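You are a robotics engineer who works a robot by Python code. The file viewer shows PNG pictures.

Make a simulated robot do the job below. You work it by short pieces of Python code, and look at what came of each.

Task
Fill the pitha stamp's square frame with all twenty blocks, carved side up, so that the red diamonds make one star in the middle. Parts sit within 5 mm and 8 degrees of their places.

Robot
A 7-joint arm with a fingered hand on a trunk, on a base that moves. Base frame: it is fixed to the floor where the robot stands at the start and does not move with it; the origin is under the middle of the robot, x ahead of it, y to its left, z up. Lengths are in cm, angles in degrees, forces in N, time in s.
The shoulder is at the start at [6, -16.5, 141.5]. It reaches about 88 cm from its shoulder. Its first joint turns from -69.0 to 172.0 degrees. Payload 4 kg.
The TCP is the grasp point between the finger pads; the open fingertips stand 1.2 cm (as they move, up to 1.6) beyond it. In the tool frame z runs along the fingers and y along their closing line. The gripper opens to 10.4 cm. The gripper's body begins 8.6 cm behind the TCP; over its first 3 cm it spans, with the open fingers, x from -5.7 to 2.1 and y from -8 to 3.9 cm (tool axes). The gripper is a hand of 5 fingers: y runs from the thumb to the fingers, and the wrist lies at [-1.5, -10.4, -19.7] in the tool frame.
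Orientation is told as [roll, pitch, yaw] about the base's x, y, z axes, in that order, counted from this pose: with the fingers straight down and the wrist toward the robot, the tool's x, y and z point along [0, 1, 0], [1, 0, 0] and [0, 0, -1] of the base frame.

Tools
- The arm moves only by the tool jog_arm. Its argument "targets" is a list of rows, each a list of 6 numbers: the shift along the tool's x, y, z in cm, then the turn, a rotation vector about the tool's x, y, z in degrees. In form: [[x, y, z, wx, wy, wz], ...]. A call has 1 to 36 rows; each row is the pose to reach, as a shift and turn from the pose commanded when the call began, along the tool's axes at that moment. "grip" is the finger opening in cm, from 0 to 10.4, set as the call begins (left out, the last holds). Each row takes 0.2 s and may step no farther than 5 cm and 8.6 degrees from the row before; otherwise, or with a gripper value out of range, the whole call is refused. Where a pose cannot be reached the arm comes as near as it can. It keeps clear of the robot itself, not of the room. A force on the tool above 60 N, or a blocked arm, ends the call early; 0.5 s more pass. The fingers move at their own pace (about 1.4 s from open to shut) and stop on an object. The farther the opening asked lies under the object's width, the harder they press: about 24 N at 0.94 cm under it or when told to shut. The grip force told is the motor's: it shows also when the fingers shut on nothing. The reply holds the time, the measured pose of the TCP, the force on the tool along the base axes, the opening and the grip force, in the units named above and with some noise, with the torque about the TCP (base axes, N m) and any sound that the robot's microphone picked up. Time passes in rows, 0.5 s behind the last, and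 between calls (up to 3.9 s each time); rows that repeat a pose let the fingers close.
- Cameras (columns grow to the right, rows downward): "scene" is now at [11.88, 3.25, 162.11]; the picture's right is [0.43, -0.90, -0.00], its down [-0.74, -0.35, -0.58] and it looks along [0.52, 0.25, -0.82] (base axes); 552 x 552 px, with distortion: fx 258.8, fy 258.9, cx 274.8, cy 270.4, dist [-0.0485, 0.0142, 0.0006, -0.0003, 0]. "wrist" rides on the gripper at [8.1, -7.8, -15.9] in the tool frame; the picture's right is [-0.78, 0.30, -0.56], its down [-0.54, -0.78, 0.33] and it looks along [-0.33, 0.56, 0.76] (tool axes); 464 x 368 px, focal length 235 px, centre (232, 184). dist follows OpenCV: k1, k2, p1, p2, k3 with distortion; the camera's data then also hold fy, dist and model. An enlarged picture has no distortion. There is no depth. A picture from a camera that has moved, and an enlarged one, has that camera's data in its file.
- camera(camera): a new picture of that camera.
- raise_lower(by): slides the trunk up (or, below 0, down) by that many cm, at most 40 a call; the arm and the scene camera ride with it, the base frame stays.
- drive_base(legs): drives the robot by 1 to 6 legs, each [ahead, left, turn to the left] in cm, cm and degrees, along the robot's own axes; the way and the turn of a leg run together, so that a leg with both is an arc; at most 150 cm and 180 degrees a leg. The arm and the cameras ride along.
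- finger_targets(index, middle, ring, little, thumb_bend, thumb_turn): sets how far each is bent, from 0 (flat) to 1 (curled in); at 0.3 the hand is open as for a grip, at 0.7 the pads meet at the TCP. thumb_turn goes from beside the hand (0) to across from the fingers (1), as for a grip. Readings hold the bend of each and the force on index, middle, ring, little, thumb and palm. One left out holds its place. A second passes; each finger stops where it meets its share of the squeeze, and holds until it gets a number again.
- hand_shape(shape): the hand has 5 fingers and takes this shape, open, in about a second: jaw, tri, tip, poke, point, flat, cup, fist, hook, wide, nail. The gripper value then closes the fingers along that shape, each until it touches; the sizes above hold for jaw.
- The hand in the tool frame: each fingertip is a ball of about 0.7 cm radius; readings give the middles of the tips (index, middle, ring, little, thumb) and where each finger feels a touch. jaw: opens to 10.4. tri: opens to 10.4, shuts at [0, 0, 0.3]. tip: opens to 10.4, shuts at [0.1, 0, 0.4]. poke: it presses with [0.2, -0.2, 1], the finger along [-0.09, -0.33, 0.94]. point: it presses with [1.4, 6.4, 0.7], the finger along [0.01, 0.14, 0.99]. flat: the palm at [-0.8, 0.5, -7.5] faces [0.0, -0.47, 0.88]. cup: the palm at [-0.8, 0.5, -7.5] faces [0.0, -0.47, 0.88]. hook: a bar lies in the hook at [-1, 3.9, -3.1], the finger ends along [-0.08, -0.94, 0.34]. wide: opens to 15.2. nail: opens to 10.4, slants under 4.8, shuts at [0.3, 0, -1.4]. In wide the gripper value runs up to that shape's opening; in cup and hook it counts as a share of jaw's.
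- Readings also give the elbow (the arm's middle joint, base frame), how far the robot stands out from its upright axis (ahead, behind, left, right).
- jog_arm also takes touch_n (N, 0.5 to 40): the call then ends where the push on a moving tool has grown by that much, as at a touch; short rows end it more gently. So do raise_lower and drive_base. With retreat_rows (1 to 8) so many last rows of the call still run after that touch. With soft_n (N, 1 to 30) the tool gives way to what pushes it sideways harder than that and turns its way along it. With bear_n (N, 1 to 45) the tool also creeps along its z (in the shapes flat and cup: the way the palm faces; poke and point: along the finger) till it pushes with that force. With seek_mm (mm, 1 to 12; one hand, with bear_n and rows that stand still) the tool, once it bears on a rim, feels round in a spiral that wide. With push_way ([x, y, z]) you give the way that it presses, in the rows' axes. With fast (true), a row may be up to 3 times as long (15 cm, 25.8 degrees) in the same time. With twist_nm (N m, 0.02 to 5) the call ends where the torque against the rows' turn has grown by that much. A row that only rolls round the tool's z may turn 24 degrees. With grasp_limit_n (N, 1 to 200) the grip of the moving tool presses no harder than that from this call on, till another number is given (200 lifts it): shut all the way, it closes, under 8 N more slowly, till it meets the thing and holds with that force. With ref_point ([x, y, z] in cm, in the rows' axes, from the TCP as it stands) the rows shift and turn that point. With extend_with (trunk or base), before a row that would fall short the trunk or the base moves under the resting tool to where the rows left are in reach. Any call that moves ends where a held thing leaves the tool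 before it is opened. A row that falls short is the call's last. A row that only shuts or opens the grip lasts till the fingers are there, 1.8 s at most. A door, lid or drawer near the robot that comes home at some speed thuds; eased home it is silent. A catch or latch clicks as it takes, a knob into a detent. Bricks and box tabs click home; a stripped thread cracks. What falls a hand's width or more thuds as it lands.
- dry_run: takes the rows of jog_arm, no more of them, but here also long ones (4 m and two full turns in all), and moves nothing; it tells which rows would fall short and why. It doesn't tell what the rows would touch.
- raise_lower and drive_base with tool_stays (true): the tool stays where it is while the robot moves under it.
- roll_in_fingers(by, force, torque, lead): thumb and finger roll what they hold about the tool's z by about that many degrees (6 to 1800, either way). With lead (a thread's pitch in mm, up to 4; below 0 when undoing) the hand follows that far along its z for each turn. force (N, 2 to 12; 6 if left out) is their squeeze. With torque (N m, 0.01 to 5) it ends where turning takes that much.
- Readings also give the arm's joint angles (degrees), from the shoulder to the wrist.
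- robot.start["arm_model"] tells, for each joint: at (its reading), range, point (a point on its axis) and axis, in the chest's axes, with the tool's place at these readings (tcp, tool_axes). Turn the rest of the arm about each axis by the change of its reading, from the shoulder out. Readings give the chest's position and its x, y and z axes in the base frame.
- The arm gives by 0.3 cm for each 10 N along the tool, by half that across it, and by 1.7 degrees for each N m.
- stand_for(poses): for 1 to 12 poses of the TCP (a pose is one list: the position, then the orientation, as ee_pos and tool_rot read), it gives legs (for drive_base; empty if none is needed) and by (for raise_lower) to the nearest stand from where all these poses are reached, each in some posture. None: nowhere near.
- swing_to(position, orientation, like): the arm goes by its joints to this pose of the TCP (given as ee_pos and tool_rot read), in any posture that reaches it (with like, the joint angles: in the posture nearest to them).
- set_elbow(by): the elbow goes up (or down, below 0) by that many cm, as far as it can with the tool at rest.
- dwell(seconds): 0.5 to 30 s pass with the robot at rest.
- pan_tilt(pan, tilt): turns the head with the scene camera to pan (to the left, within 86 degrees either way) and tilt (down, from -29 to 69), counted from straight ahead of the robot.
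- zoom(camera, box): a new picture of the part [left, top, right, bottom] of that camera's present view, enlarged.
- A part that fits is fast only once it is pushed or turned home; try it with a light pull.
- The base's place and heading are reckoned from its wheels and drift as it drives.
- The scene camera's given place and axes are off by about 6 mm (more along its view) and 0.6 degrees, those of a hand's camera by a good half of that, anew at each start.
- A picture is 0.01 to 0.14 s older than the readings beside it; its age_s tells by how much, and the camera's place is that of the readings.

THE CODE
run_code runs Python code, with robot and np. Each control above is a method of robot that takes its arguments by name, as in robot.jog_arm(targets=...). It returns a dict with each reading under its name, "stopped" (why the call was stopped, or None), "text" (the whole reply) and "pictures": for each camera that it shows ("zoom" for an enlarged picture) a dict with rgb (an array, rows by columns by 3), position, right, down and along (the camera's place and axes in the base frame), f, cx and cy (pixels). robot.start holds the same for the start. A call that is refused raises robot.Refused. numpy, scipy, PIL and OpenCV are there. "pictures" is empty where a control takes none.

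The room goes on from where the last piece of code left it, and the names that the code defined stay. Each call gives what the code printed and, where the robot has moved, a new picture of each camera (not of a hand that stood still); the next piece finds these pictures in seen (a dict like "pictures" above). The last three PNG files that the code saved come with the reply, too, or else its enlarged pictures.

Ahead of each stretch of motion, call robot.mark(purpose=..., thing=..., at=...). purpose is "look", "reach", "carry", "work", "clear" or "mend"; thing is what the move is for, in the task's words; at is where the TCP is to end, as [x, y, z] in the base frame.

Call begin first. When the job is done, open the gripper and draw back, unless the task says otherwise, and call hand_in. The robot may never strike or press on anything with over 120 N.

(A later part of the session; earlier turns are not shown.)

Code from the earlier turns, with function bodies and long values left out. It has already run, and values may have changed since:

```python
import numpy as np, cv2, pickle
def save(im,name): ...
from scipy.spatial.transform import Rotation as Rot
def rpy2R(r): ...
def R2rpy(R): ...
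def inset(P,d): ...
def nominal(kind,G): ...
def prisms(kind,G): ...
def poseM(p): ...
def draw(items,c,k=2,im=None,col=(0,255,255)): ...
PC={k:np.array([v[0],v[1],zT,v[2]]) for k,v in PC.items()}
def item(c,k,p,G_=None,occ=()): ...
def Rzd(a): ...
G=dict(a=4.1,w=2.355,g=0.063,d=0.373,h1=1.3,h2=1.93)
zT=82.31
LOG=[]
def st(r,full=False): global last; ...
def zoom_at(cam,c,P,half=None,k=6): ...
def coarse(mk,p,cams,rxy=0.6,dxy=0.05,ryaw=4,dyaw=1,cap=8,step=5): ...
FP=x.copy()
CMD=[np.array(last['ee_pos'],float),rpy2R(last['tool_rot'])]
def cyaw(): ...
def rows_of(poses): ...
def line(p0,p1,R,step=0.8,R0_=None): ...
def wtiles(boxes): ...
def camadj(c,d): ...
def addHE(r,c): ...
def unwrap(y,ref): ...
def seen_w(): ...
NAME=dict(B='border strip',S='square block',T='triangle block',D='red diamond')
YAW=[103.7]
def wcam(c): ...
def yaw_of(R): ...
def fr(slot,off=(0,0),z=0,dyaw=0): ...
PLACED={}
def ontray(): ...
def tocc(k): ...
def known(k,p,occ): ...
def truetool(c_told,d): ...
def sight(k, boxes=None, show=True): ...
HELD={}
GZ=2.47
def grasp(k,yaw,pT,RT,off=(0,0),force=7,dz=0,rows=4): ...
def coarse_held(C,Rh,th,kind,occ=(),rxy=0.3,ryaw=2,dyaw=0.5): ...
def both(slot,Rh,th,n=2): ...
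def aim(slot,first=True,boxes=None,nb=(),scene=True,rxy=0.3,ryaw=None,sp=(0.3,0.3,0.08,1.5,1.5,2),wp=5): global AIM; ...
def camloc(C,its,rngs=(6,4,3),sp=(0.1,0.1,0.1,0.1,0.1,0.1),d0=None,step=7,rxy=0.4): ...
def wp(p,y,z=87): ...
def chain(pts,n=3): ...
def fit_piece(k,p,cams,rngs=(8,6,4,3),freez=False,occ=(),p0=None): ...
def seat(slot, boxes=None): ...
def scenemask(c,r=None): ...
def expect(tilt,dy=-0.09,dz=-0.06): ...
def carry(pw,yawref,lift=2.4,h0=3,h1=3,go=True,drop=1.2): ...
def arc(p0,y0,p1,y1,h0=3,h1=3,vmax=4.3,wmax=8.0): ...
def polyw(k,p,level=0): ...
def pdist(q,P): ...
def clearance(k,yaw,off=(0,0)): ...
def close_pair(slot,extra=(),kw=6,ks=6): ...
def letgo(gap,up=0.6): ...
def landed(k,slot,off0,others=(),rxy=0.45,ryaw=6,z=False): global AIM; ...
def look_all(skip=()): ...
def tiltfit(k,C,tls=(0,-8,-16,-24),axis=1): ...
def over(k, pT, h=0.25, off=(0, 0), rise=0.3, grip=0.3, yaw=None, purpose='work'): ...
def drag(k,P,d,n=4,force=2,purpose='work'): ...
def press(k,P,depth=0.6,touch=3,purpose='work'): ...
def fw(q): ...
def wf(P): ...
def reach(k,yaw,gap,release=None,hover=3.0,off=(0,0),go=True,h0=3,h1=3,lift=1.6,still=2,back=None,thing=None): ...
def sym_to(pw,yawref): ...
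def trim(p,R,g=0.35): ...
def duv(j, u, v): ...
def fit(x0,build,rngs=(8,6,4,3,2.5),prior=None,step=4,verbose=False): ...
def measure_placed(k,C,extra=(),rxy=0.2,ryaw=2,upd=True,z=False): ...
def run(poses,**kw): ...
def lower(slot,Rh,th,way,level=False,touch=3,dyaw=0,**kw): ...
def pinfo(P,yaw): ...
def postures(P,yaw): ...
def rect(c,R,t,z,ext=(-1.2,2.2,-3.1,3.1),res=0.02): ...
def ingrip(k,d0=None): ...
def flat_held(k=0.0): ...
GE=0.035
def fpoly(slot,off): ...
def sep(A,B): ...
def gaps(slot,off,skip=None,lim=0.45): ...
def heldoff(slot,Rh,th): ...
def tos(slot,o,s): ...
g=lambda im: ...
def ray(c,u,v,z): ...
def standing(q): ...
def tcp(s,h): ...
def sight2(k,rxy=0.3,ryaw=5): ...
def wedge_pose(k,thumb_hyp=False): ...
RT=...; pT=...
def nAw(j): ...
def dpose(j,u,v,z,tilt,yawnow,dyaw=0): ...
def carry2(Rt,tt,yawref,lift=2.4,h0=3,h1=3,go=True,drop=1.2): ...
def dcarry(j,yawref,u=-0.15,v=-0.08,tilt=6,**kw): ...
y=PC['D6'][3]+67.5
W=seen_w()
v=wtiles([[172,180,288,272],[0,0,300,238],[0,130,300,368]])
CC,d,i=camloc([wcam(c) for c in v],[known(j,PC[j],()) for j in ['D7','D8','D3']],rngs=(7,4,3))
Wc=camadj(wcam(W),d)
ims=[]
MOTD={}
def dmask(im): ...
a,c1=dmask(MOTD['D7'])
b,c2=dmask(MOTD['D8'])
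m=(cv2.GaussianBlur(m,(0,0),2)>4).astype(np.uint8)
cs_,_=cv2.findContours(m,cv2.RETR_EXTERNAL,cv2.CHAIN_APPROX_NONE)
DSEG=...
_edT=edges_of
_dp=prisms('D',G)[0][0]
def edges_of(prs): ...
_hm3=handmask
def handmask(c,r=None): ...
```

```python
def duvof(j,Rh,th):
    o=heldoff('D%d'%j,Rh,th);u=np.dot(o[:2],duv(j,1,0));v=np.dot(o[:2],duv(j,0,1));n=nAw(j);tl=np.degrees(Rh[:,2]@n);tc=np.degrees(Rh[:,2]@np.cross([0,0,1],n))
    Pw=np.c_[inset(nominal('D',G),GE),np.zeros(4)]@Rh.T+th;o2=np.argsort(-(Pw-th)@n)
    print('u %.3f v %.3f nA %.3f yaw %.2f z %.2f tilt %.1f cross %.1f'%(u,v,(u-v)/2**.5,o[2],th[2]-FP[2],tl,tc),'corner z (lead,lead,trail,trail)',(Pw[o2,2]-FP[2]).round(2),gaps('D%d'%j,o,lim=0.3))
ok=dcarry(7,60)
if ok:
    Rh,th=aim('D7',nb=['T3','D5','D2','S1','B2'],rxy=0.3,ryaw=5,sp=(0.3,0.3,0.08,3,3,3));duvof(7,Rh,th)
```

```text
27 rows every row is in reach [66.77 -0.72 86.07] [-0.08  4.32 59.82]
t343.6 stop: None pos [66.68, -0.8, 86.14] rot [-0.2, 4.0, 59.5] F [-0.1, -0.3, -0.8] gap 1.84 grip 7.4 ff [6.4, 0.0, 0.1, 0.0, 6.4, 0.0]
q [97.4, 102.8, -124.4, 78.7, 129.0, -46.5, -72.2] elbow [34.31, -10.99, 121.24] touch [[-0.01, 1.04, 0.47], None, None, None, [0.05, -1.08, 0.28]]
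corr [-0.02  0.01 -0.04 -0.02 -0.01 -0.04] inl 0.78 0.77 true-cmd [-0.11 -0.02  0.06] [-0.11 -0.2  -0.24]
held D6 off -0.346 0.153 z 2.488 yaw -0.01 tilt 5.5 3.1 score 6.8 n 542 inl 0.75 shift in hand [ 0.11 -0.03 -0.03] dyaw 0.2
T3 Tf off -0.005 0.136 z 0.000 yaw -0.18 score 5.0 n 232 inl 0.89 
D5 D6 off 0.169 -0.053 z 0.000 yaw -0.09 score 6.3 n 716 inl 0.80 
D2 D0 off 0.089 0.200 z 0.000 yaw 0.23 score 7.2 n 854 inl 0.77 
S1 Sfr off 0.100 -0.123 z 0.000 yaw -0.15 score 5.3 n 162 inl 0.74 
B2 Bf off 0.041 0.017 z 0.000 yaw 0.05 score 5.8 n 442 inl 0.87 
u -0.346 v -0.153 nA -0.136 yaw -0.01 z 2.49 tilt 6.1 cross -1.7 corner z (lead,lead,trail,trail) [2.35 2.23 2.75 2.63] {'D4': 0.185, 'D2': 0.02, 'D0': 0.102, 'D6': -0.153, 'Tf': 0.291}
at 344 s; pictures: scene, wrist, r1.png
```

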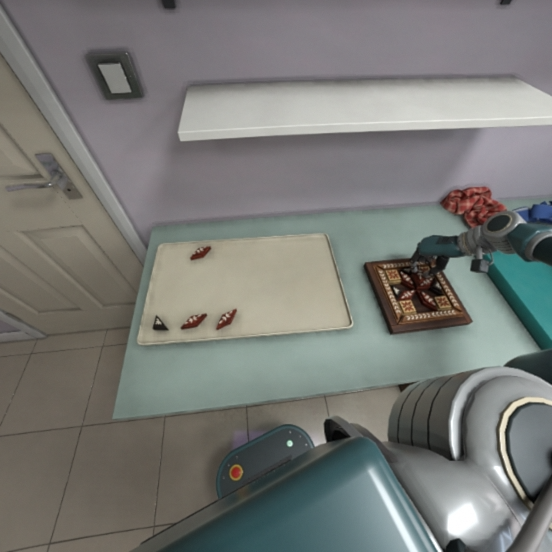

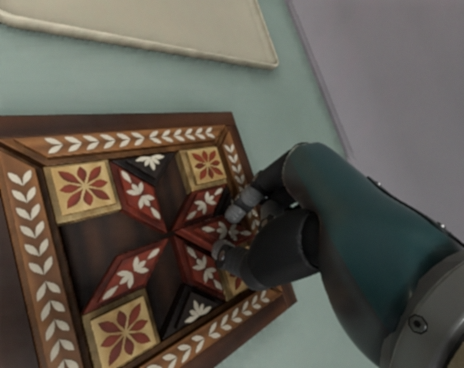

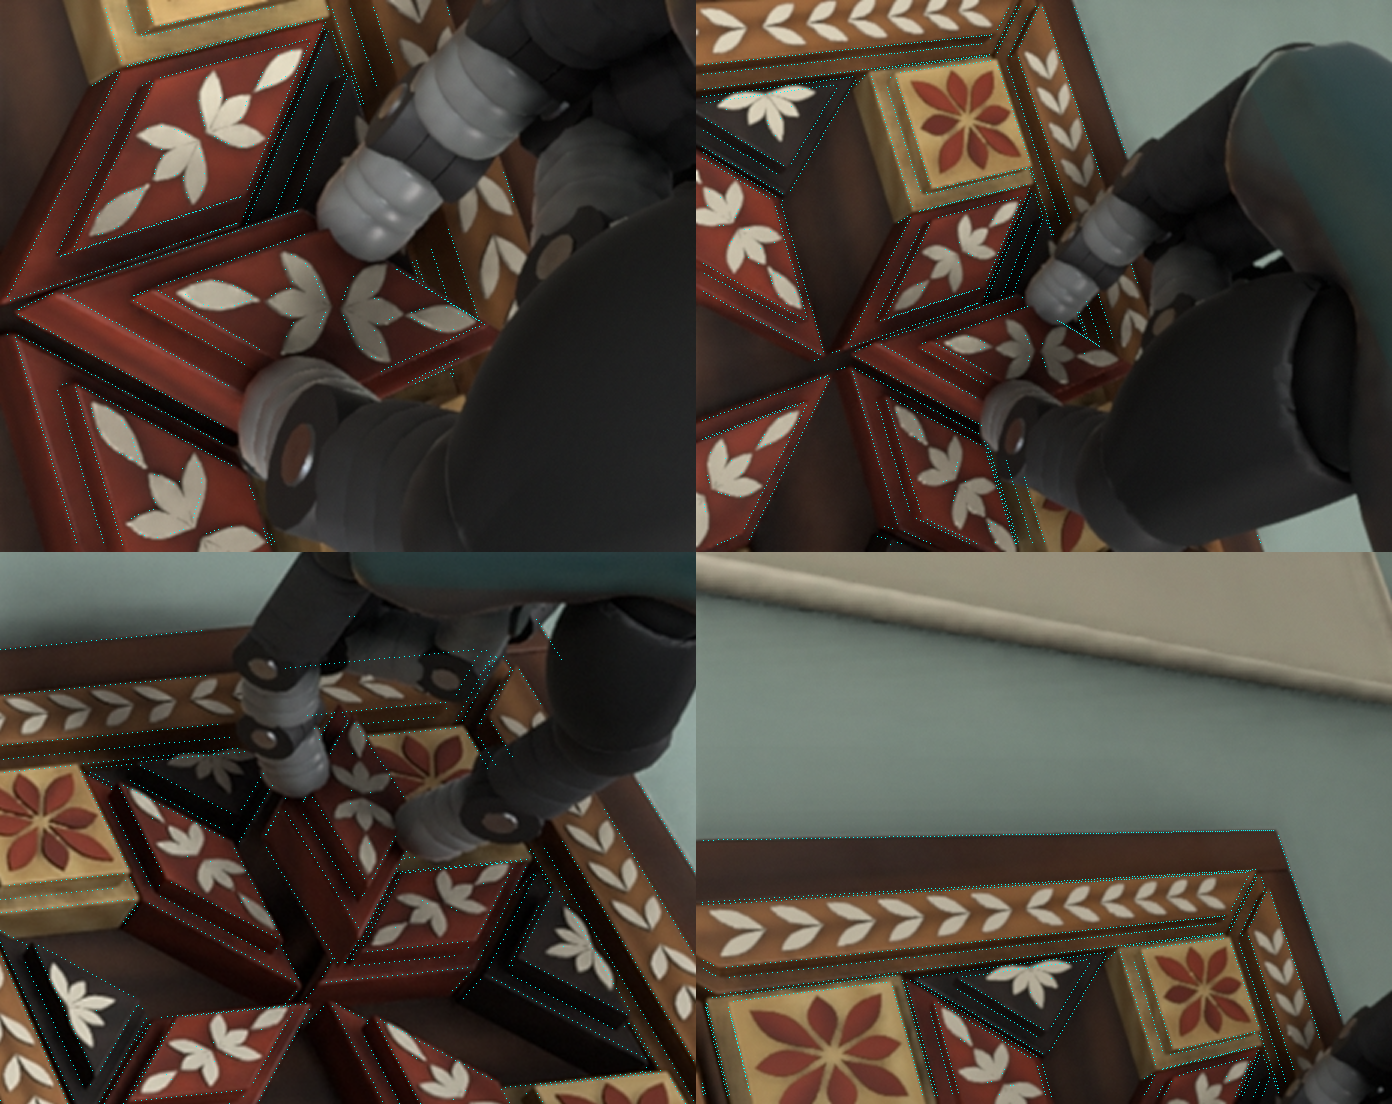

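```python
def dlower(j,Rh,th,way,touch=3,cross=0.6,**kw):
    # cross: share of the measured sideways tilt that is taken as real
    n=nAw(j);c=np.cross([0,0,1],n);tc=np.arcsin(Rh[:,2]@c);ctr=th+Rh@np.array([0,0,1.4])
    Rh=Rot.from_rotvec(n*tc*(1-cross)).as_matrix()@Rh;th=ctr-Rh@np.array([0,0,1.4]);ps=[]
    for u,v,z,tl in way:
        Rt,tt=dpose(j,u,v,z,tl,yaw_of(Rh));dR=Rt@Rh.T;ps.append((tt+dR@(CMD[0]-th),dR@CMD[1]))
    r=robot.dry_run(targets=rows_of(ps))
    if 'every row' not in r['text']: print(r['text']);raise RuntimeError('not in reach')
    robot.mark(purpose='carry',thing='red diamond',at=ps[-1][0].tolist());return run(ps,touch_n=touch,**kw)
r=dlower(7,Rh,th,[(-0.22,-0.1,2.1,6),(-0.15,-0.07,1.8,6),(-0.15,-0.07,1.68,6)])
Rh,th=aim('D7',first=False,nb=['T3','D5','D2','S1'],rxy=0.15,ryaw=3,sp=(0.2,0.2,0.05,3,3,3));duvof(7,Rh,th)
```

```text
t344.6 stop: None pos [66.84, -0.82, 85.33] rot [-1.4, 4.2, 59.9] F [0.8, 0.2, -0.9] gap 1.84 grip 7.6 ff [6.4, 0.0, 0.1, 0.1, 6.5, 0.0]
corr [-0.15  0.06  0.04 -0.   -0.03 -0.04] inl 0.79 0.78 true-cmd [-0.12 -0.04  0.07] [-0.24  0.13 -0.02]
held D6 off -0.203 0.065 z 1.714 yaw 0.33 tilt 5.0 3.7 score 7.0 n 535 inl 0.73 shift in hand [ 0.02 -0.   -0.02] dyaw 0.1
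T3 Tf off -0.073 0.065 z 0.000 yaw 0.06 score 4.9 n 264 inl 0.90 
D5 D6 off 0.172 -0.057 z 0.000 yaw 0.03 score 5.9 n 723 inl 0.72 
D2 D0 off 0.087 0.201 z 0.000 yaw 0.25 score 7.8 n 879 inl 0.77 
S1 Sfr off 0.104 -0.215 z 0.000 yaw -0.34 score 5.5 n 135 inl 0.73 
u -0.203 v -0.065 nA -0.098 yaw 0.33 z 1.71 tilt 6.2 cross -0.9 corner z (lead,lead,trail,trail) [1.5  1.57 1.86 1.93] {'D4': 0.203, 'D2': 0.141, 'D0': 0.204, 'D6': -0.125, 'Tf': 0.145}
at 345 s; pictures: scene, wrist, r1.png
```

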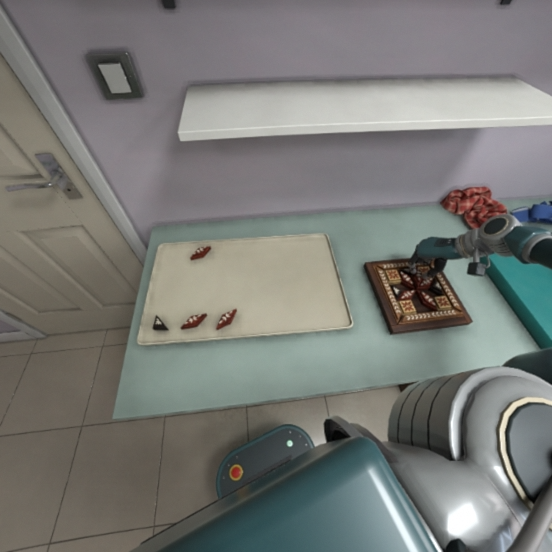

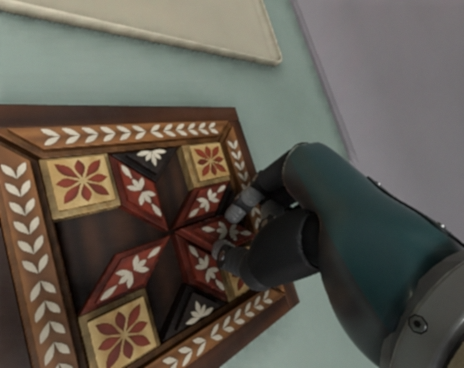

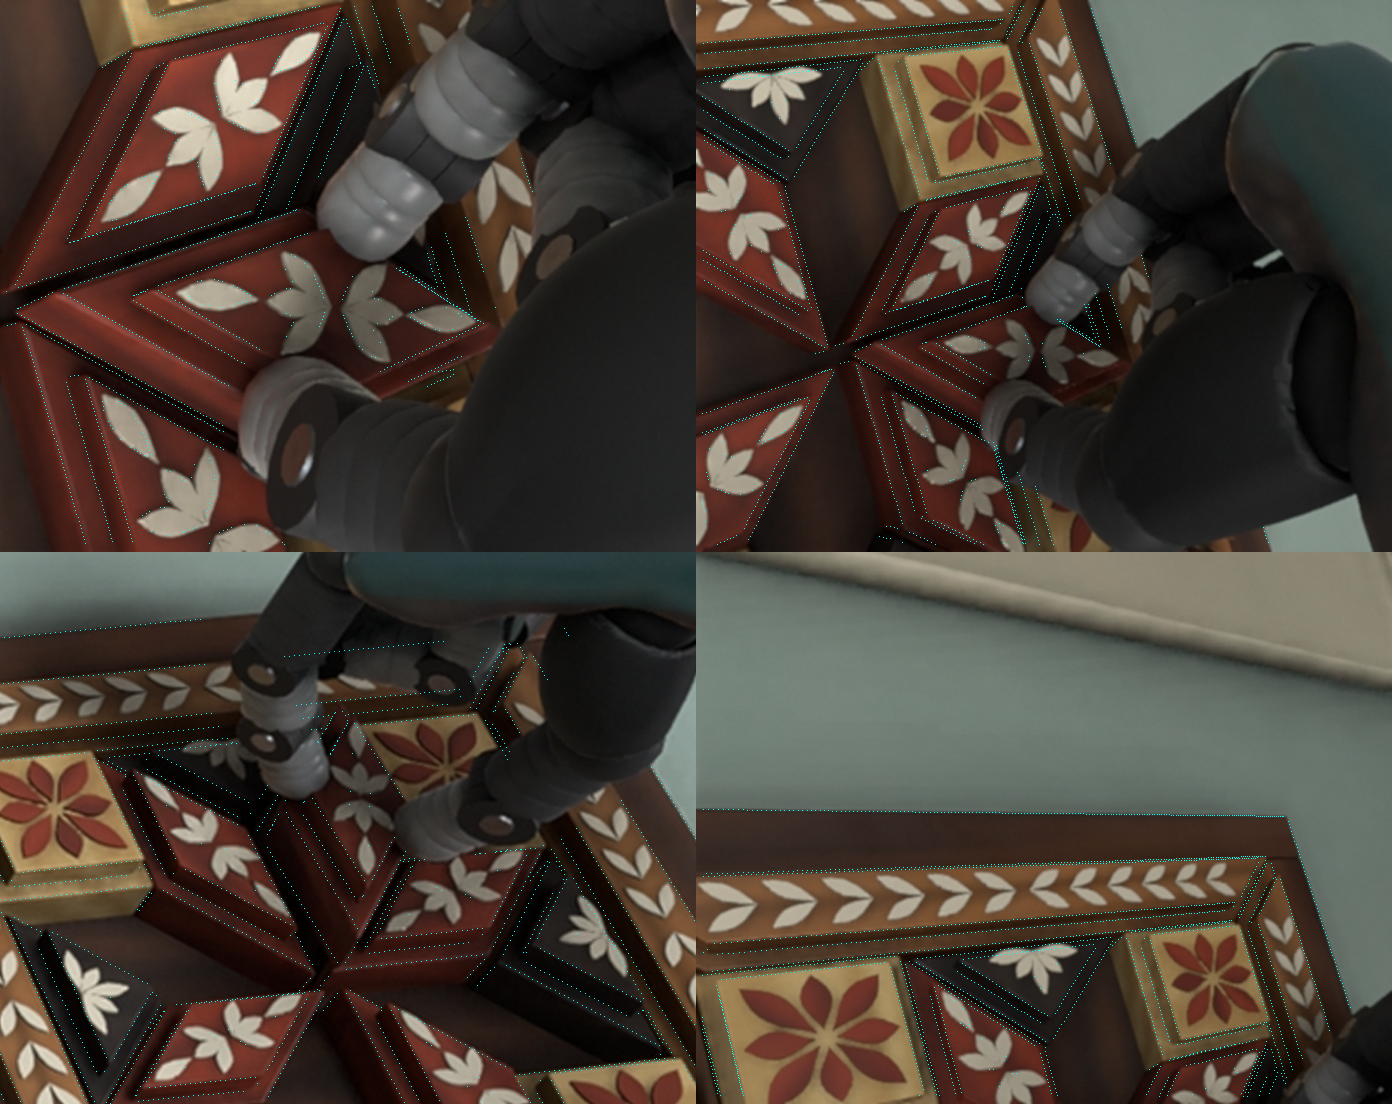

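```python
PLACED['T3']['off']=np.array([-0.03,0.11,0.0]);PLACED['S1']['off']=np.array([0.095,-0.117,0.1])
way=[(-0.15,-0.08,1.55,6),(-0.14,-0.09,1.42,6),(-0.04,-0.13,1.38,6),(0.05,-0.15,1.35,5.5),(0.055,-0.15,1.26,4),(0.055,-0.15,1.17,2),(0.05,-0.145,1.1,0)]
r=dlower(7,Rh,th,way,touch=3)
Rh,th=aim('D7',first=False,nb=['D5','D2'],rxy=0.15,ryaw=3,sp=(0.2,0.2,0.05,3,3,3));duvof(7,Rh,th)
```

```text
t347.1 stop: None pos [66.95, -0.83, 84.85] rot [-1.8, -2.2, 59.4] F [0.0, -0.3, -0.2] gap 1.84 grip 7.0 ff [6.4, 0.1, 0.1, 0.0, 6.5, 0.1]
corr [-0.14  0.02 -0.14  0.01 -0.01  0.01] inl 0.76 0.78 true-cmd [-0.12  0.02  0.14] [-0.23 -0.06 -0.15]
held D6 off 0.210 0.104 z 1.167 yaw -0.33 tilt -1.0 1.4 score 6.5 n 484 inl 0.80 shift in hand [-0.18  0.02  0.02] dyaw -0.2
D5 D6 off 0.170 -0.092 z 0.000 yaw 0.36 score 5.9 n 638 inl 0.74 
D2 D0 off 0.100 0.208 z 0.000 yaw -0.14 score 7.4 n 878 inl 0.76 
u 0.210 v -0.104 nA 0.222 yaw -0.33 z 1.17 tilt 0.3 cross 1.7 corner z (lead,lead,trail,trail) [1.14 1.26 1.07 1.19] {'Bf': -0.039, 'Sfr': 0.267, 'D0': 0.162, 'D6': 0.231, 'Tf': -0.099}
at 347 s; pictures: scene, wrist, r1.png
```

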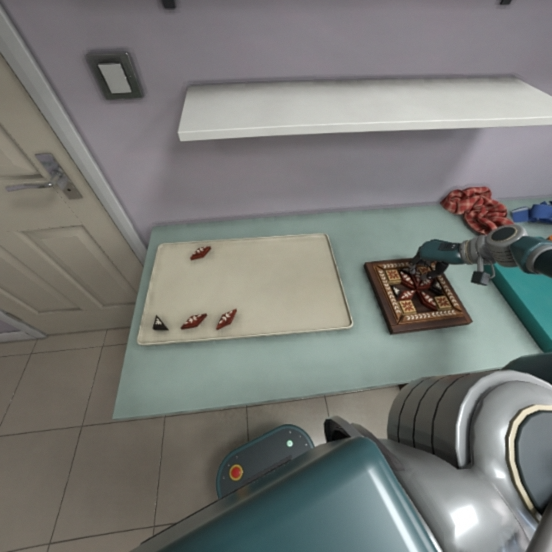

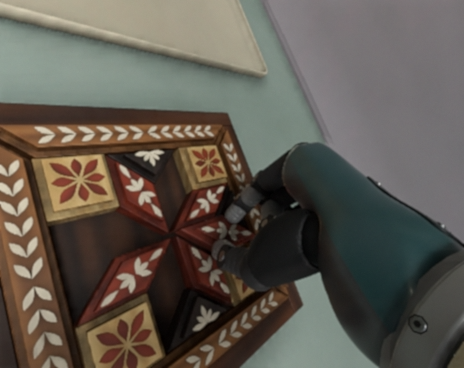

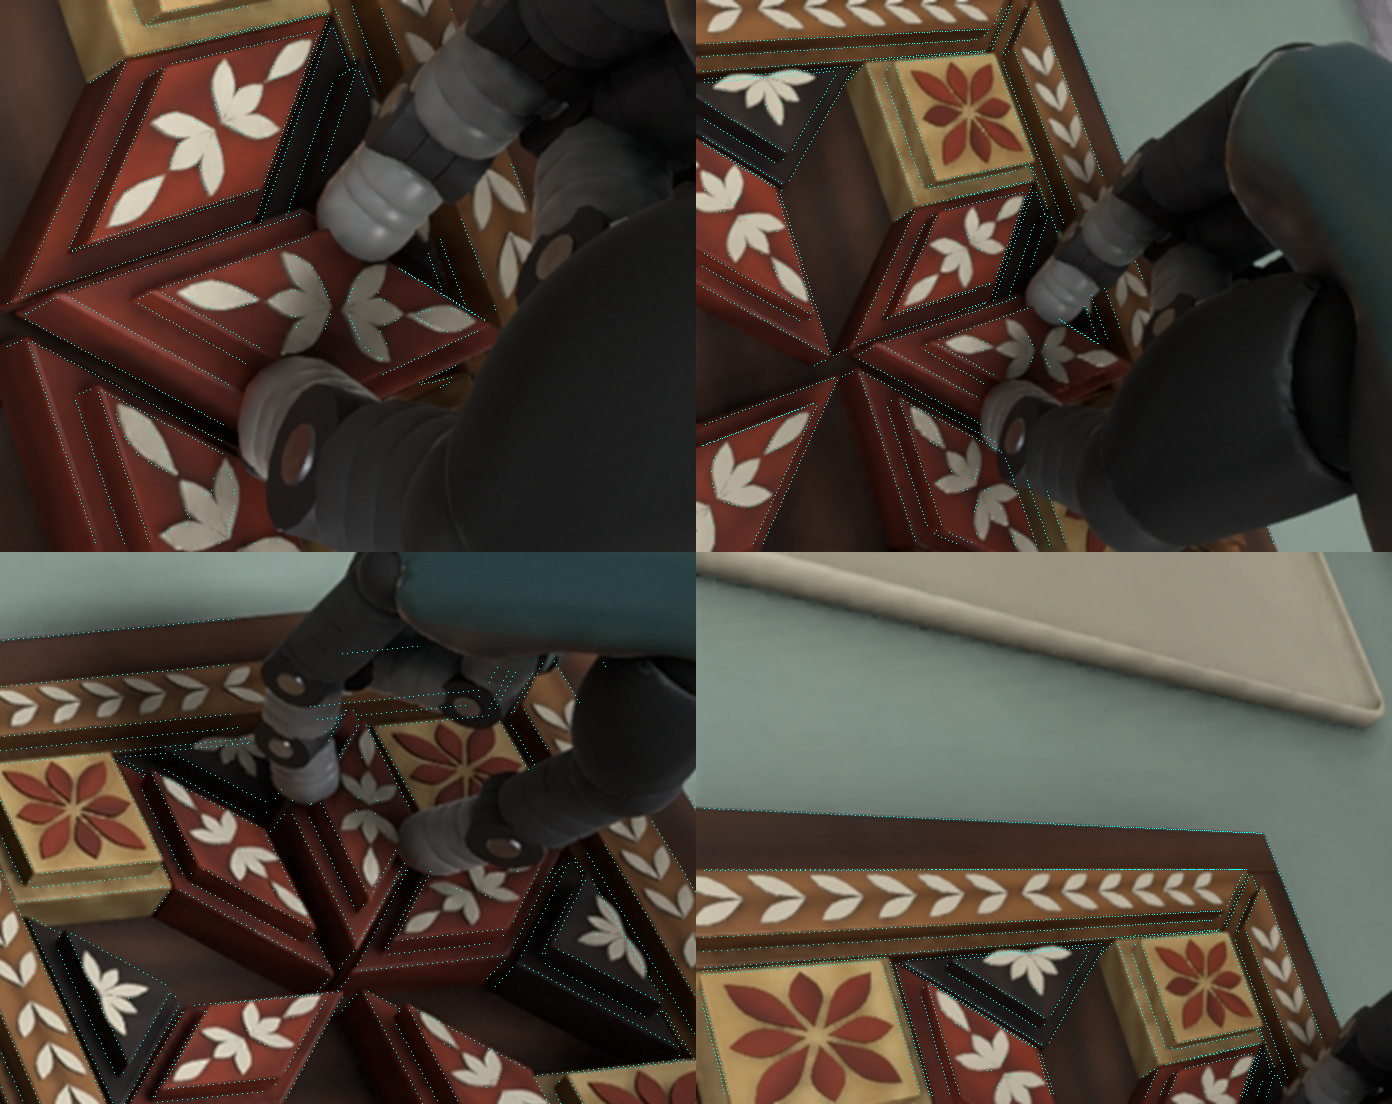

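```python
r=letgo(2.6,up=0.5)
pT,RT=landed('D6','D7',duv(7,0.08,-0.1),others=['D5','D2','T3','T1'],z=True)
print(gaps('D7',PLACED['D6']['off'],skip='D6',lim=0.3))
```

```text
t348.8 stop: None pos [66.76, -0.97, 85.38] rot [-1.8, -2.2, 59.4] F [0.0, -0.1, 0.3] gap 2.49 grip 0.0 ff [0.0, 0.0, 0.0, 0.0, 0.1, 0.1]
D6 D7 off 0.100 0.114 z -0.000 yaw 0.11 score 6.9 n 435 inl 0.82 
D5 D6 off 0.168 -0.085 z 0.000 yaw 0.34 score 6.2 n 765 inl 0.79 
D2 D0 off 0.083 0.197 z 0.000 yaw 0.01 score 7.8 n 907 inl 0.78 
T3 Tf off 0.095 0.219 z 0.000 yaw 0.01 score 5.2 n 478 inl 0.89 
T1 Tr off 0.006 -0.030 z 0.000 yaw -0.50 score 6.6 n 397 inl 0.75 
true-cmd [-0.19 -0.02  0.12] inl 0.78 0.79
{'Bf': 0.06, 'D0': 0.152, 'D6': 0.162, 'Tf': 0.134}
at 349 s; pictures: scene, wrist, r1.png
```

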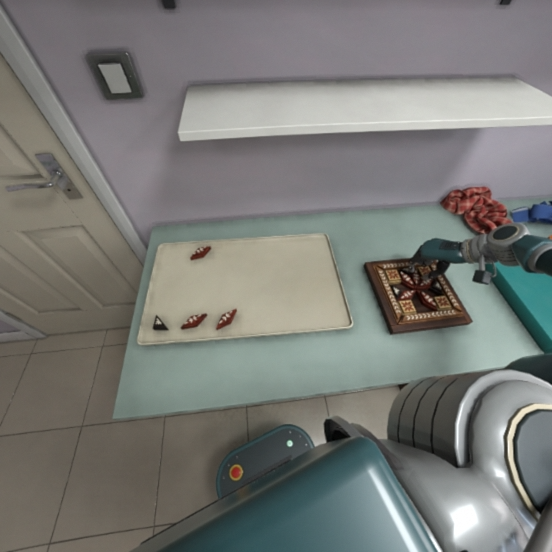

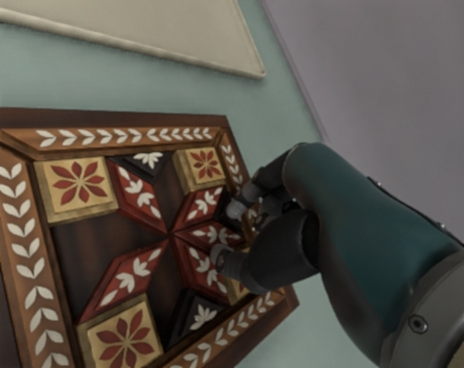

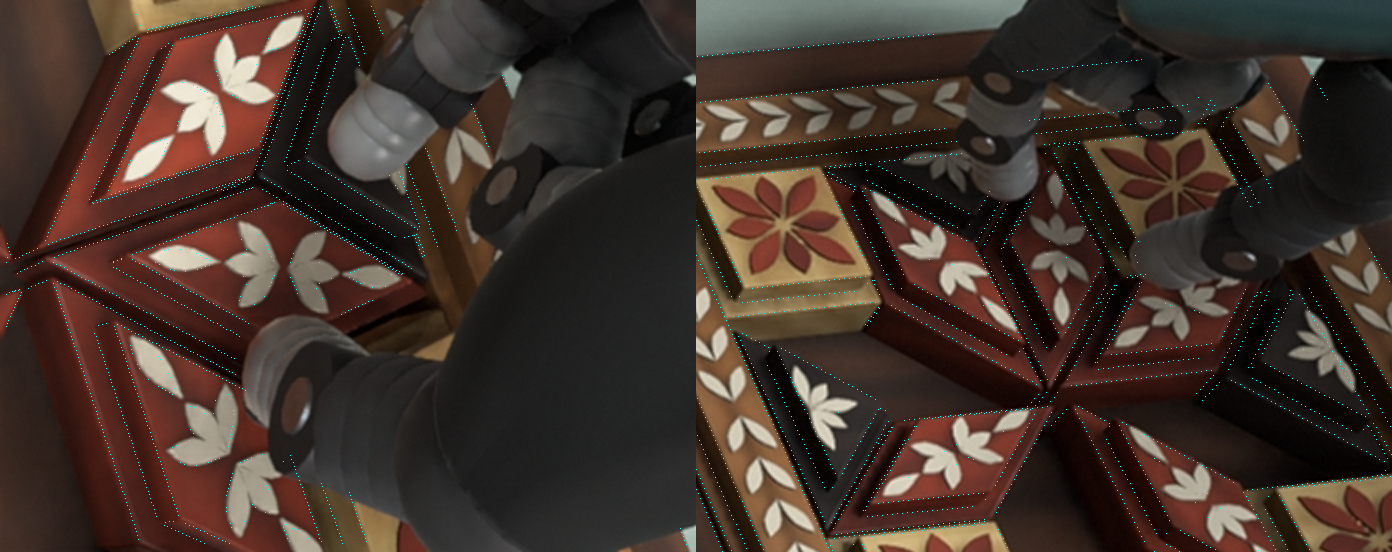

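```python
def wedge2(k):
    Rp,tp=poseM(PC[k]);y=PC[k][3]-22.5;Rg=rpy2R([0,0,y]);Pg=tp+Rp@np.array([0.15,-0.22,0])+Rg@np.array([0,0.05,0]);return y,(Rg.T@(Pg-tp))[:2]
y,off=wedge2('T4');print(y,off)
ok=reach('T4',y,3.0,off=off,still=0,lift=1.2,thing='red diamond')
if ok:
    pT,RT,v,d=sight('T4');clearance('T4',y,off)
```

```text
121.08213190708742 [-0.15  0.27]
28 rows every row is in reach [42.61 67.96 86.04] 121.08213190708742
t349.7 stop: None pos [66.8, -0.91, 86.46] rot [-0.2, 0.0, 59.2] F [0.4, 0.0, -0.6] gap 2.51 grip 0.1 ff [0.0, 0.0, 0.1, 0.1, 0.0, 0.1]
t355.8 stop: None pos [42.71, 67.95, 86.11] rot [-0.2, -0.3, 120.9] F [0.2, 0.2, -0.1] gap 2.92 grip 0.1 ff [0.1, 0.1, 0.1, 0.0, 0.0, 0.0]
q [81.5, 18.7, -108.1, 85.2, 102.7, -34.6, -31.6] elbow [53.36, 30.19, 117.9]
corr [ 0.17  0.03 -0.08 -0.01 -0.01  0.01] inl 0.81 T4 [ 42.62  67.66  80.57 143.76] moved [0.   0.01 0.   0.18] n 255 inl 0.87 true-cmd [ 0.06  0.07 -0.02] [-0.13 -0.12 -0.33]
tip clearance {0: (8.2, 'D8'), 4: (4.49, 'D8')}
at 356 s; pictures: scene, wrist, r1.png
```

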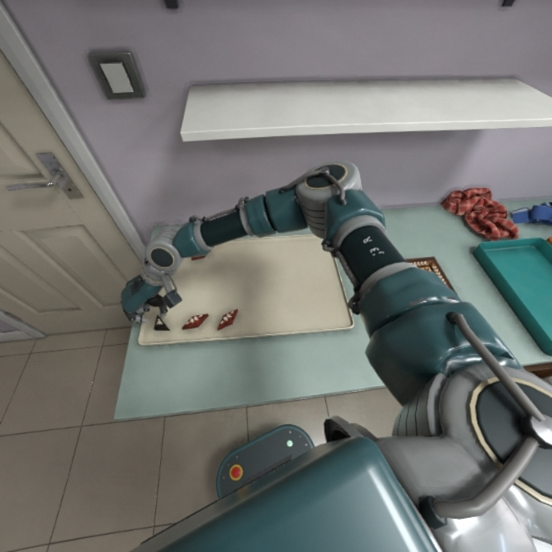

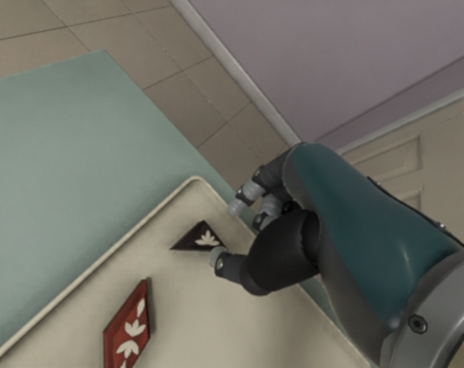

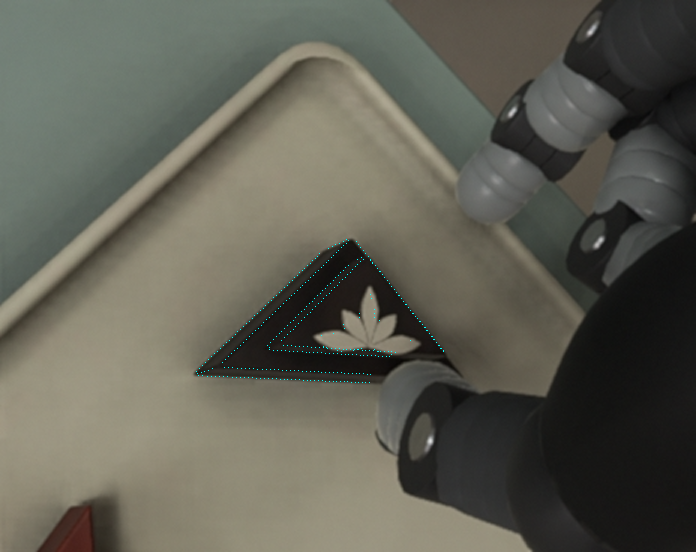

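```python
y,off=wedge2('T4');trim(pT,RT)
ok=grasp('T4',y,pT,RT,off=off,force=6,dz=-0.02)
HELD['t']+=[0.12,0,0];ingrip('T4')
for o in [(0.0,0.0),(0.04,0.07),(0.08,0.14)]: print(o,gaps('Tn',tos('Tn',*o)))
carry(fr('Tn',tos('Tn',0,0.0),2.3),-7.5,go=False)
```

```text
t356.9 stop: None pos [42.59, 67.81, 83.09] rot [0.1, 0.1, 121.3] F [-0.4, -0.1, -0.5] gap 2.92 grip 0.0 ff [0.1, 0.0, 0.0, 0.0, 0.1, 0.0]
t359.0 stop: None pos [42.62, 67.78, 83.13] rot [0.1, 0.1, 121.3] F [-0.5, 0.6, 0.4] gap 0.0 grip 0.0 ff [0.4, 0.0, 0.0, 0.1, 0.4, 0.1]
tips [0.17, 0.54, 0.47] [-0.76, -0.32, -4.7] [-0.06, -1.01, 0.26] touch None
corr [-0.05  0.14  0.04  0.01  0.    0.  ] 0.76 piece [42.1  67.89 80.66] vs tray [-0.52  0.23  0.09] dyaw 1.3 tilt [-0.8 -0.3] in tool [0.45 0.25 2.44] {'n': 178, 'med': 0.42940092566034904, 'inl': 0.8146067415730337}
(0.0, 0.0) {'Bn': 0.12, 'Snr': 0.229, 'Snl': 0.21, 'D4': 0.123}
(0.04, 0.07) {'Bn': 0.08, 'Snr': 0.159, 'Snl': 0.28, 'D4': 0.102}
(0.08, 0.14) {'Bn': 0.04, 'Snr': 0.089, 'Snl': 0.35, 'D4': 0.08}
33 rows every row is in reach [56.62 -2.52 85.98] [-0.83  0.28 -8.67]
at 359 s; pictures: scene, wrist, r1.png
```

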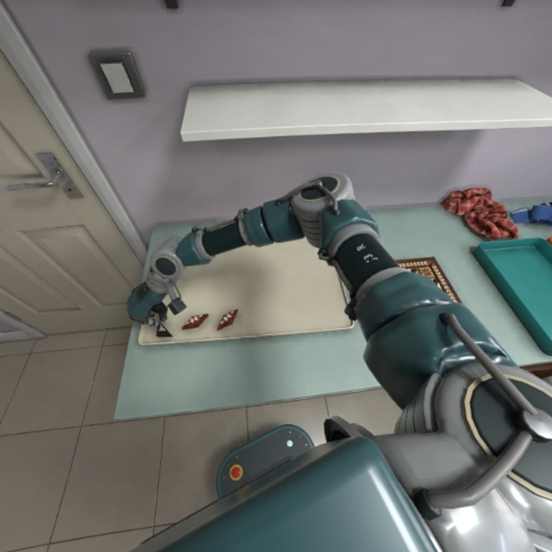

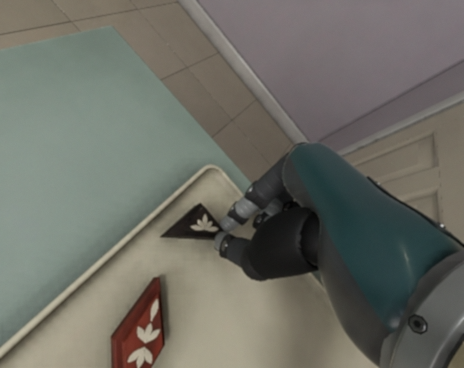

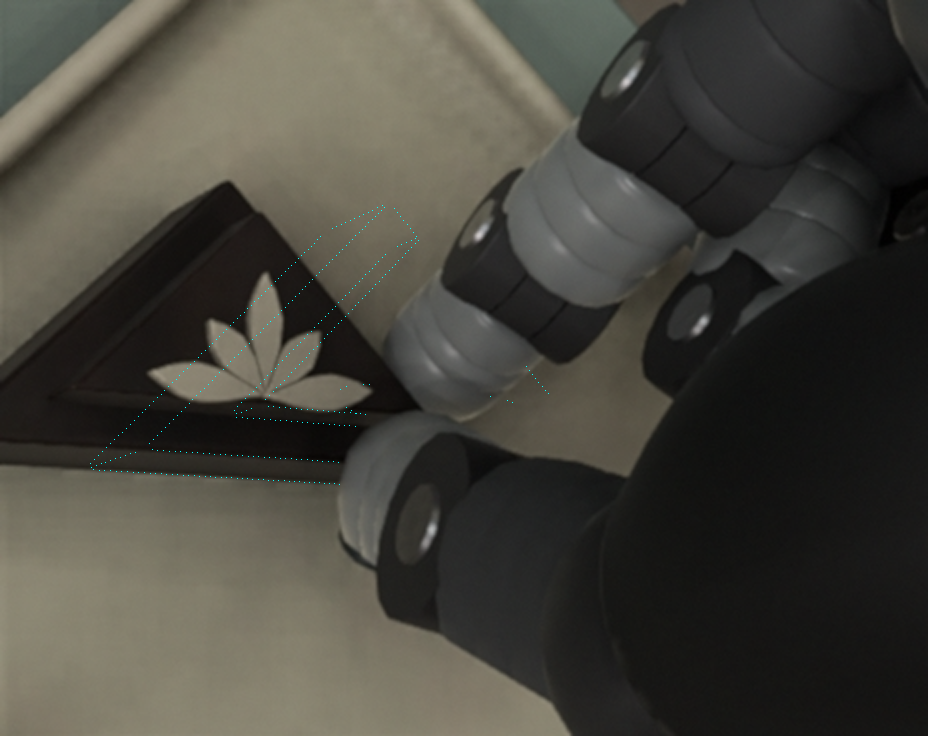

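```python
HELD.clear()
W=seen_w();addHE(last,W);v=wtiles([[140,170,256,262],[0,0,300,238],[0,130,300,368]]);C=[wcam(c) for c in v]
CC,d,i=camloc(C,[known(j,PC[j],()) for j in ['D8','D7']],rngs=(7,4,3));print(d,i)
P0=ray(CC[0],*(((np.array([265,398])/8+[172,180])-[140,170])*4),zT+2.07);p=np.r_[P0[:2]+0.52*np.array([np.cos(np.radians(145)),np.sin(np.radians(145))]),zT,145]
q,s=coarse(lambda c,p:item(c,'T4',p),p,CC[:1],rxy=0.3,dxy=0.03,ryaw=8,dyaw=1);x,i=fit_piece('T4',q,CC[:1],rngs=(4,3,2.5));print(p,x,i);PC['T4']=x
pT,RT=truetool(W,d);print(pT,pT-CMD[0])
for uv in [(100,258),(140,222),(180,187),(210,168),(240,192),(320,280)]: print(uv,ray(camadj(wcam(W),d),*uv,zT+0.9))
save(draw([item(CC[0],'T4',x)],CC[0],k=1.5),'r1.png')
print([ (round(L['time'],1),L['fingertips']) for L in LOG if L.get('shape')=='tri' and L['finger_gap']<3][:6])
```

```text
[-0.05  0.14  0.04  0.01  0.    0.  ] {'n': 112, 'med': 0.3820105671704277, 'inl': 0.7589285714285714}
[ 41.04  66.43  80.57 145.  ] [ 41.01  66.36  80.57 144.96] {'n': 425, 'med': 0.4443069584012531, 'inl': 0.6964705882352941}
[42.62 67.92 83.1 ] [ 0.05 -0.01  0.07]
(100, 258) [39.26 59.4  81.47]
(140, 222) [38.47 62.6  81.47]
(180, 187) [37.5  66.78 81.47]
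(210, 168) [37.15 70.48 81.47]
(240, 192) [40.54 72.17 81.47]
(320, 280) [53.13 75.61 81.47]
[(12.5, [[0.92, 2.19, 0.41], [-0.82, 2.22, 0.42], [-2.57, -0.74, -5.49], [-3.71, -0.81, -6.2], [0.03, -2.32, 0.32]]), (14.0, [[0.92, 2.19, 0.41], [-0.82, 2.22, 0.42], [-2.57, -0.74, -5.49], [-3.71, -0.81, -6.2], [0.03, -2.32, 0.32]]), (15.4, [[0.93, 1.33, 0.37], [-0.91, 1.41, 0.4], [-2.55, -0.74, -5.79], [-3.68, -0.83, -6.41], [0.03, -1.32, 0.35]]), (20.6, [[0.85, 1.32, 0.34], [-0.91, 1.41, 0.4], [-2.5, -0.41, -6.65], [-3.66, -0.64, -7.0], [0.03, -1.32, 0.35]]), (22.3, [[0.85, 1.32, 0.34], [-0.91, 1.41, 0.4], [-2.5, -0.41, -6.65], [-3.66, -0.64, -7.0], [0.03, -1.32, 0.35]]), (31.9, [[0.94, 1.01, 0.34], [-0.87, 1.09, 0.39], [-2.48, -0.61, -6.26], [-3.63, -0.68, -6.72], [-0.01, -1.56, 0.23]])]
at 359 s; pictures: r1.png
```

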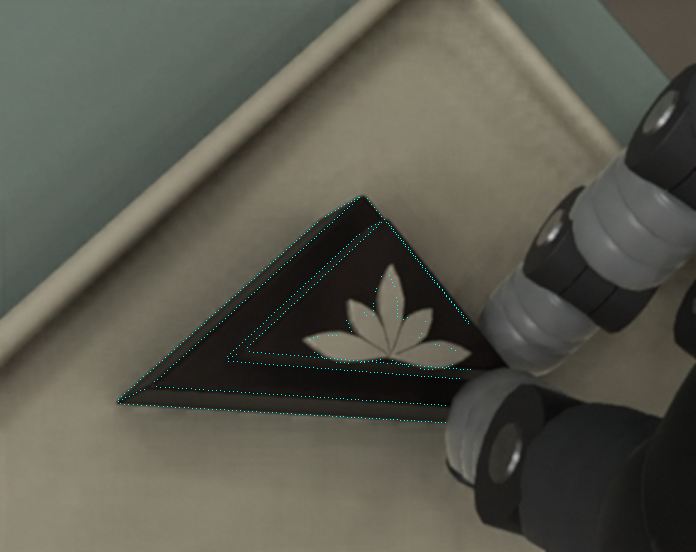

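```python
y=PC['T4'][3];Rg=rpy2R([0,0,y]);offT=np.array([0.0,0.15,0]);p0=CMD[0].copy();p1=np.r_[PC['T4'][:2],zT+GZ+2.0]+Rg@offT+(CMD[0]-pT)
ps=line(p0,p0+[0,0,1.4],CMD[1],0.7)+arc(p0+[0,0,1.4],cyaw(),p1,y,0.6,0.4)
r=robot.dry_run(targets=rows_of(ps+[(p1-[0,0,2.1],Rg)]));print(len(ps),r['text'].split('\n')[0])
if 'every row' in r['text']:
    robot.mark(purpose='mend',thing='triangle block',at=p1.tolist());r=run(ps,grip=1.5);YAW[0]=y
    r=st(robot.hand_shape(shape='tri'));print(r['fingertips'],r['joint angles'])
    pT,RT,v,d=sight('T4')
```

```text
8 every row is in reach
t361.1 stop: None pos [40.78, 66.45, 85.02] rot [0.0, -0.3, 145.1] F [0.2, 0.6, -0.3] gap 1.61 grip 0.0 ff [0.0, 0.1, 0.1, 0.0, 0.0, 0.0]
t362.0 stop: None pos [40.82, 66.41, 84.99] rot [0.0, -0.3, 145.1] F [0.2, -0.2, 0.1] gap 9.64 grip 0.0 ff [0.0, 0.1, 0.0, 0.1, 0.0, 0.1]
[[0.82, 5.69, 0.38], [-0.9, 5.39, 0.38], [-2.41, -0.72, -5.48], [-3.58, -0.72, -6.18], [-0.09, -5.84, 0.23]] [75.7, 16.4, -101.1, 78.3, 113.6, -51.0, -64.1]
corr [ 0.05  0.03 -0.1  -0.   -0.   -0.01] inl 0.63 T4 [ 40.71  65.97  80.57 146.11] moved [-0.3  -0.39  0.    1.15] n 211 inl 0.72 true-cmd [ 0.03 -0.07 -0.1 ] [ 0.03 -0.14  0.02]
at 362 s; pictures: scene, wrist, r1.png
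```

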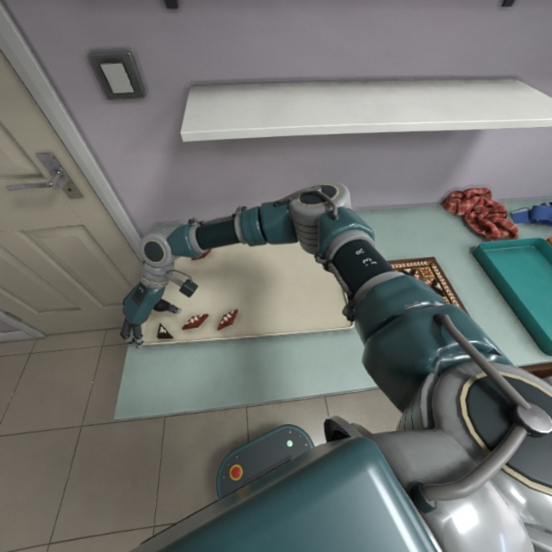

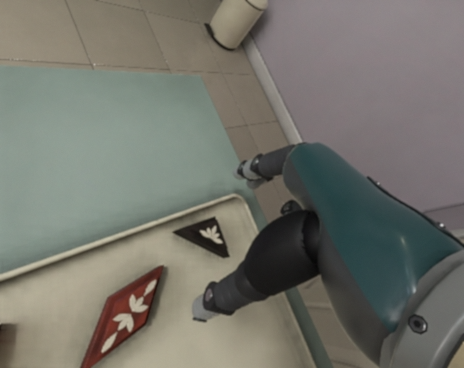

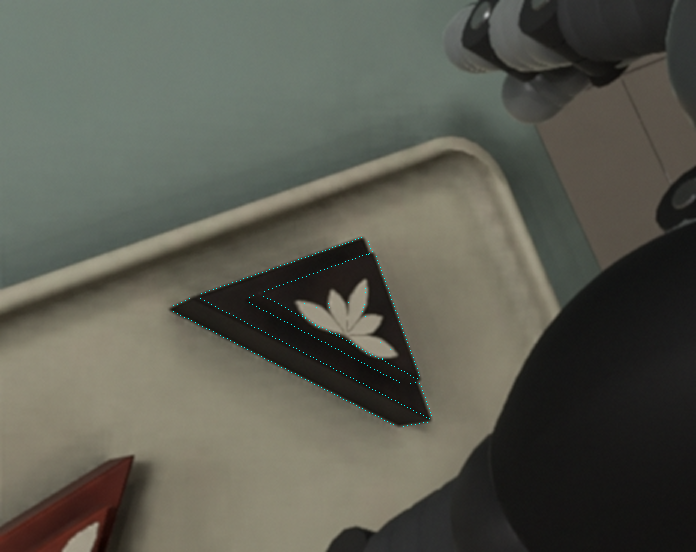

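```python
y=PC['T4'][3];Rg=rpy2R([0,0,y]);Pg=np.r_[PC['T4'][:2],zT+2.42]+Rg@np.array([0.0,0.15,0]);trim(pT,RT)
p0=CMD[0].copy();p1=p0+Pg-pT;R1=rpy2R([0,0,cyaw()+unwrap(y-R2rpy(RT)[2],0)]);ph=p1+[0,0,1.4]
ps=[(p0+(ph-p0)*min(1,(i+1)/4),R1) for i in range(6)]+line(ph,p1,R1,0.45)
robot.mark(purpose='mend',thing='triangle block',at=Pg.tolist());r=run(ps,grip=2.5,touch_n=3);print(r['fingertips']);YAW[0]=y
pT,RT=sight2('T4',rxy=0.1,ryaw=1.5)
```

```text
t364.6 stop: None pos [40.54, 66.13, 83.09] rot [-0.2, 0.1, 145.9] F [0.7, -0.8, -0.5] gap 2.48 grip 0.1 ff [0.0, 0.1, 0.0, 0.0, 0.0, 0.1]
[[0.82, 2.08, 0.41], [-0.95, 1.9, 0.3], [-2.45, -0.87, -5.53], [-3.76, -0.82, -6.23], [0.01, -1.97, 0.36]]
corr [ 0.05 -0.06 -0.04 -0.   -0.    0.  ] 0.73 153 T4 [ 40.61  66.1   80.57 146.75] {'n': 256, 'med': 0.4417994517871443, 'inl': 0.84765625} free z [ 40.63  66.01  80.71 146.52] tool [40.56 66.11 83.17] [ -0.19   0.03 145.99] true-cmd [0.   0.01 0.12] in tool [-0.01 -0.04  2.6 ]
at 365 s; pictures: scene, wrist, r1.png
```

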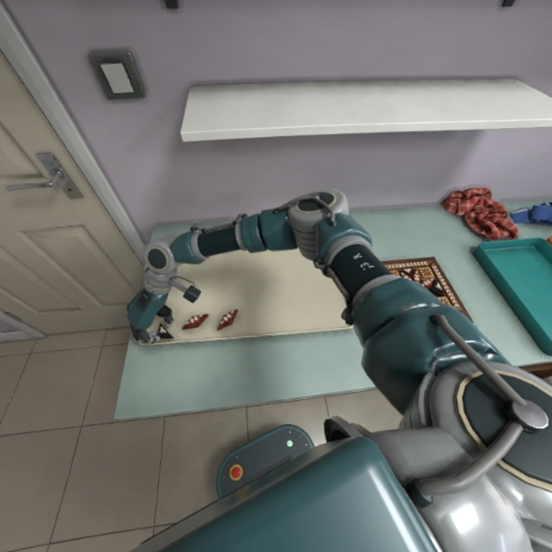

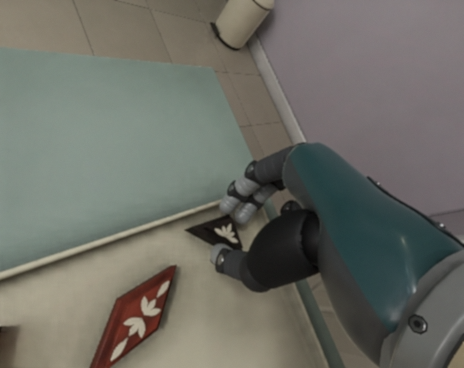

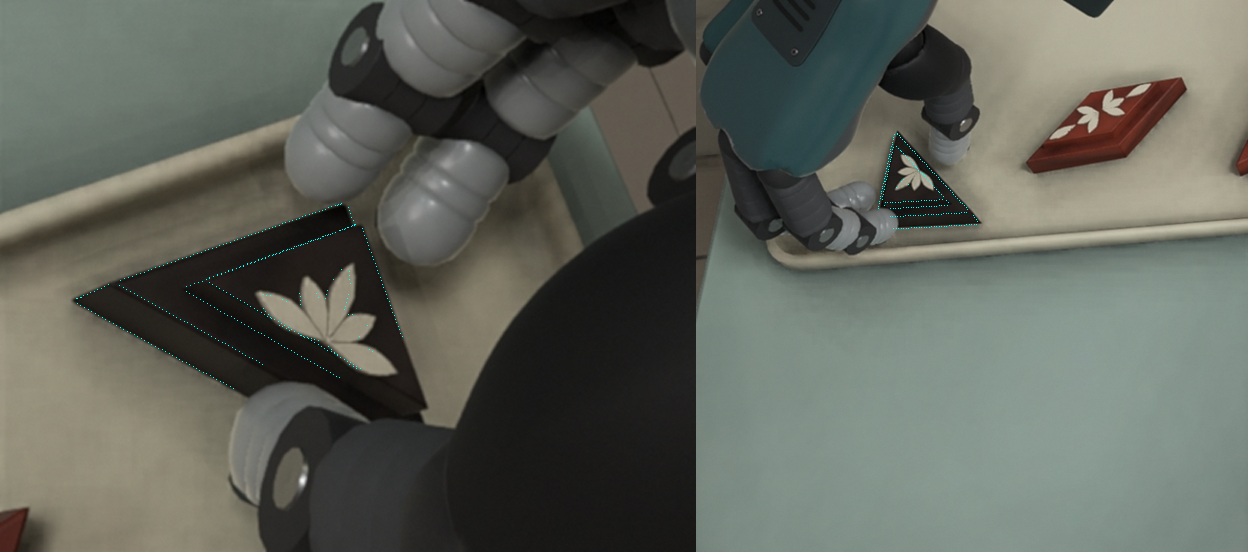

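```python
p1=CMD[0]+CMD[1]@np.array([0.02,0.03,0.1]);R1=rpy2R([0,0,cyaw()+0.5]);robot.mark(purpose='mend',thing='triangle block',at=p1.tolist())
r=run([(p1,R1)]*5,grip=0,grasp_limit_n=6);print(r['fingertips'],r['touch'])
y=PC['T4'][3];Rg=rpy2R([0,0,y]);HELD.clear();HELD['k']='T4';HELD['R']=Rg.T@poseM(PC['T4'])[0];HELD['t']=np.array([0.0,-0.12,2.42]);YAW[0]=y
ingrip('T4')
```

```text
t366.0 stop: None pos [40.49, 66.17, 83.09] rot [-0.2, 0.0, 146.4] F [0.2, 0.5, 1.3] gap 0.86 grip 5.4 ff [3.1, 4.8, 0.0, 0.0, 6.2, 0.0]
[[0.93, 1.29, 0.4], [-0.92, 1.36, 0.52], [-2.54, -0.7, -5.87], [-3.58, -0.83, -6.55], [0.04, -1.36, 0.3]] [[0.45, 1.1, 0.82], [-0.45, 1.11, 1.28], None, None, [0.0, -0.78, 0.5]]
corr [ 0.05  0.01  0.03  0.   -0.    0.  ] 0.71 piece [40.68 65.86 80.72] vs tray [ 0.08 -0.24  0.15] dyaw 1.1 tilt [-1.5  3. ] in tool [ 0.16 -0.3   2.4 ] {'n': 215, 'med': 0.23025164892850047, 'inl': 0.8558139534883721}
at 366 s; pictures: scene, wrist, r1.png
```

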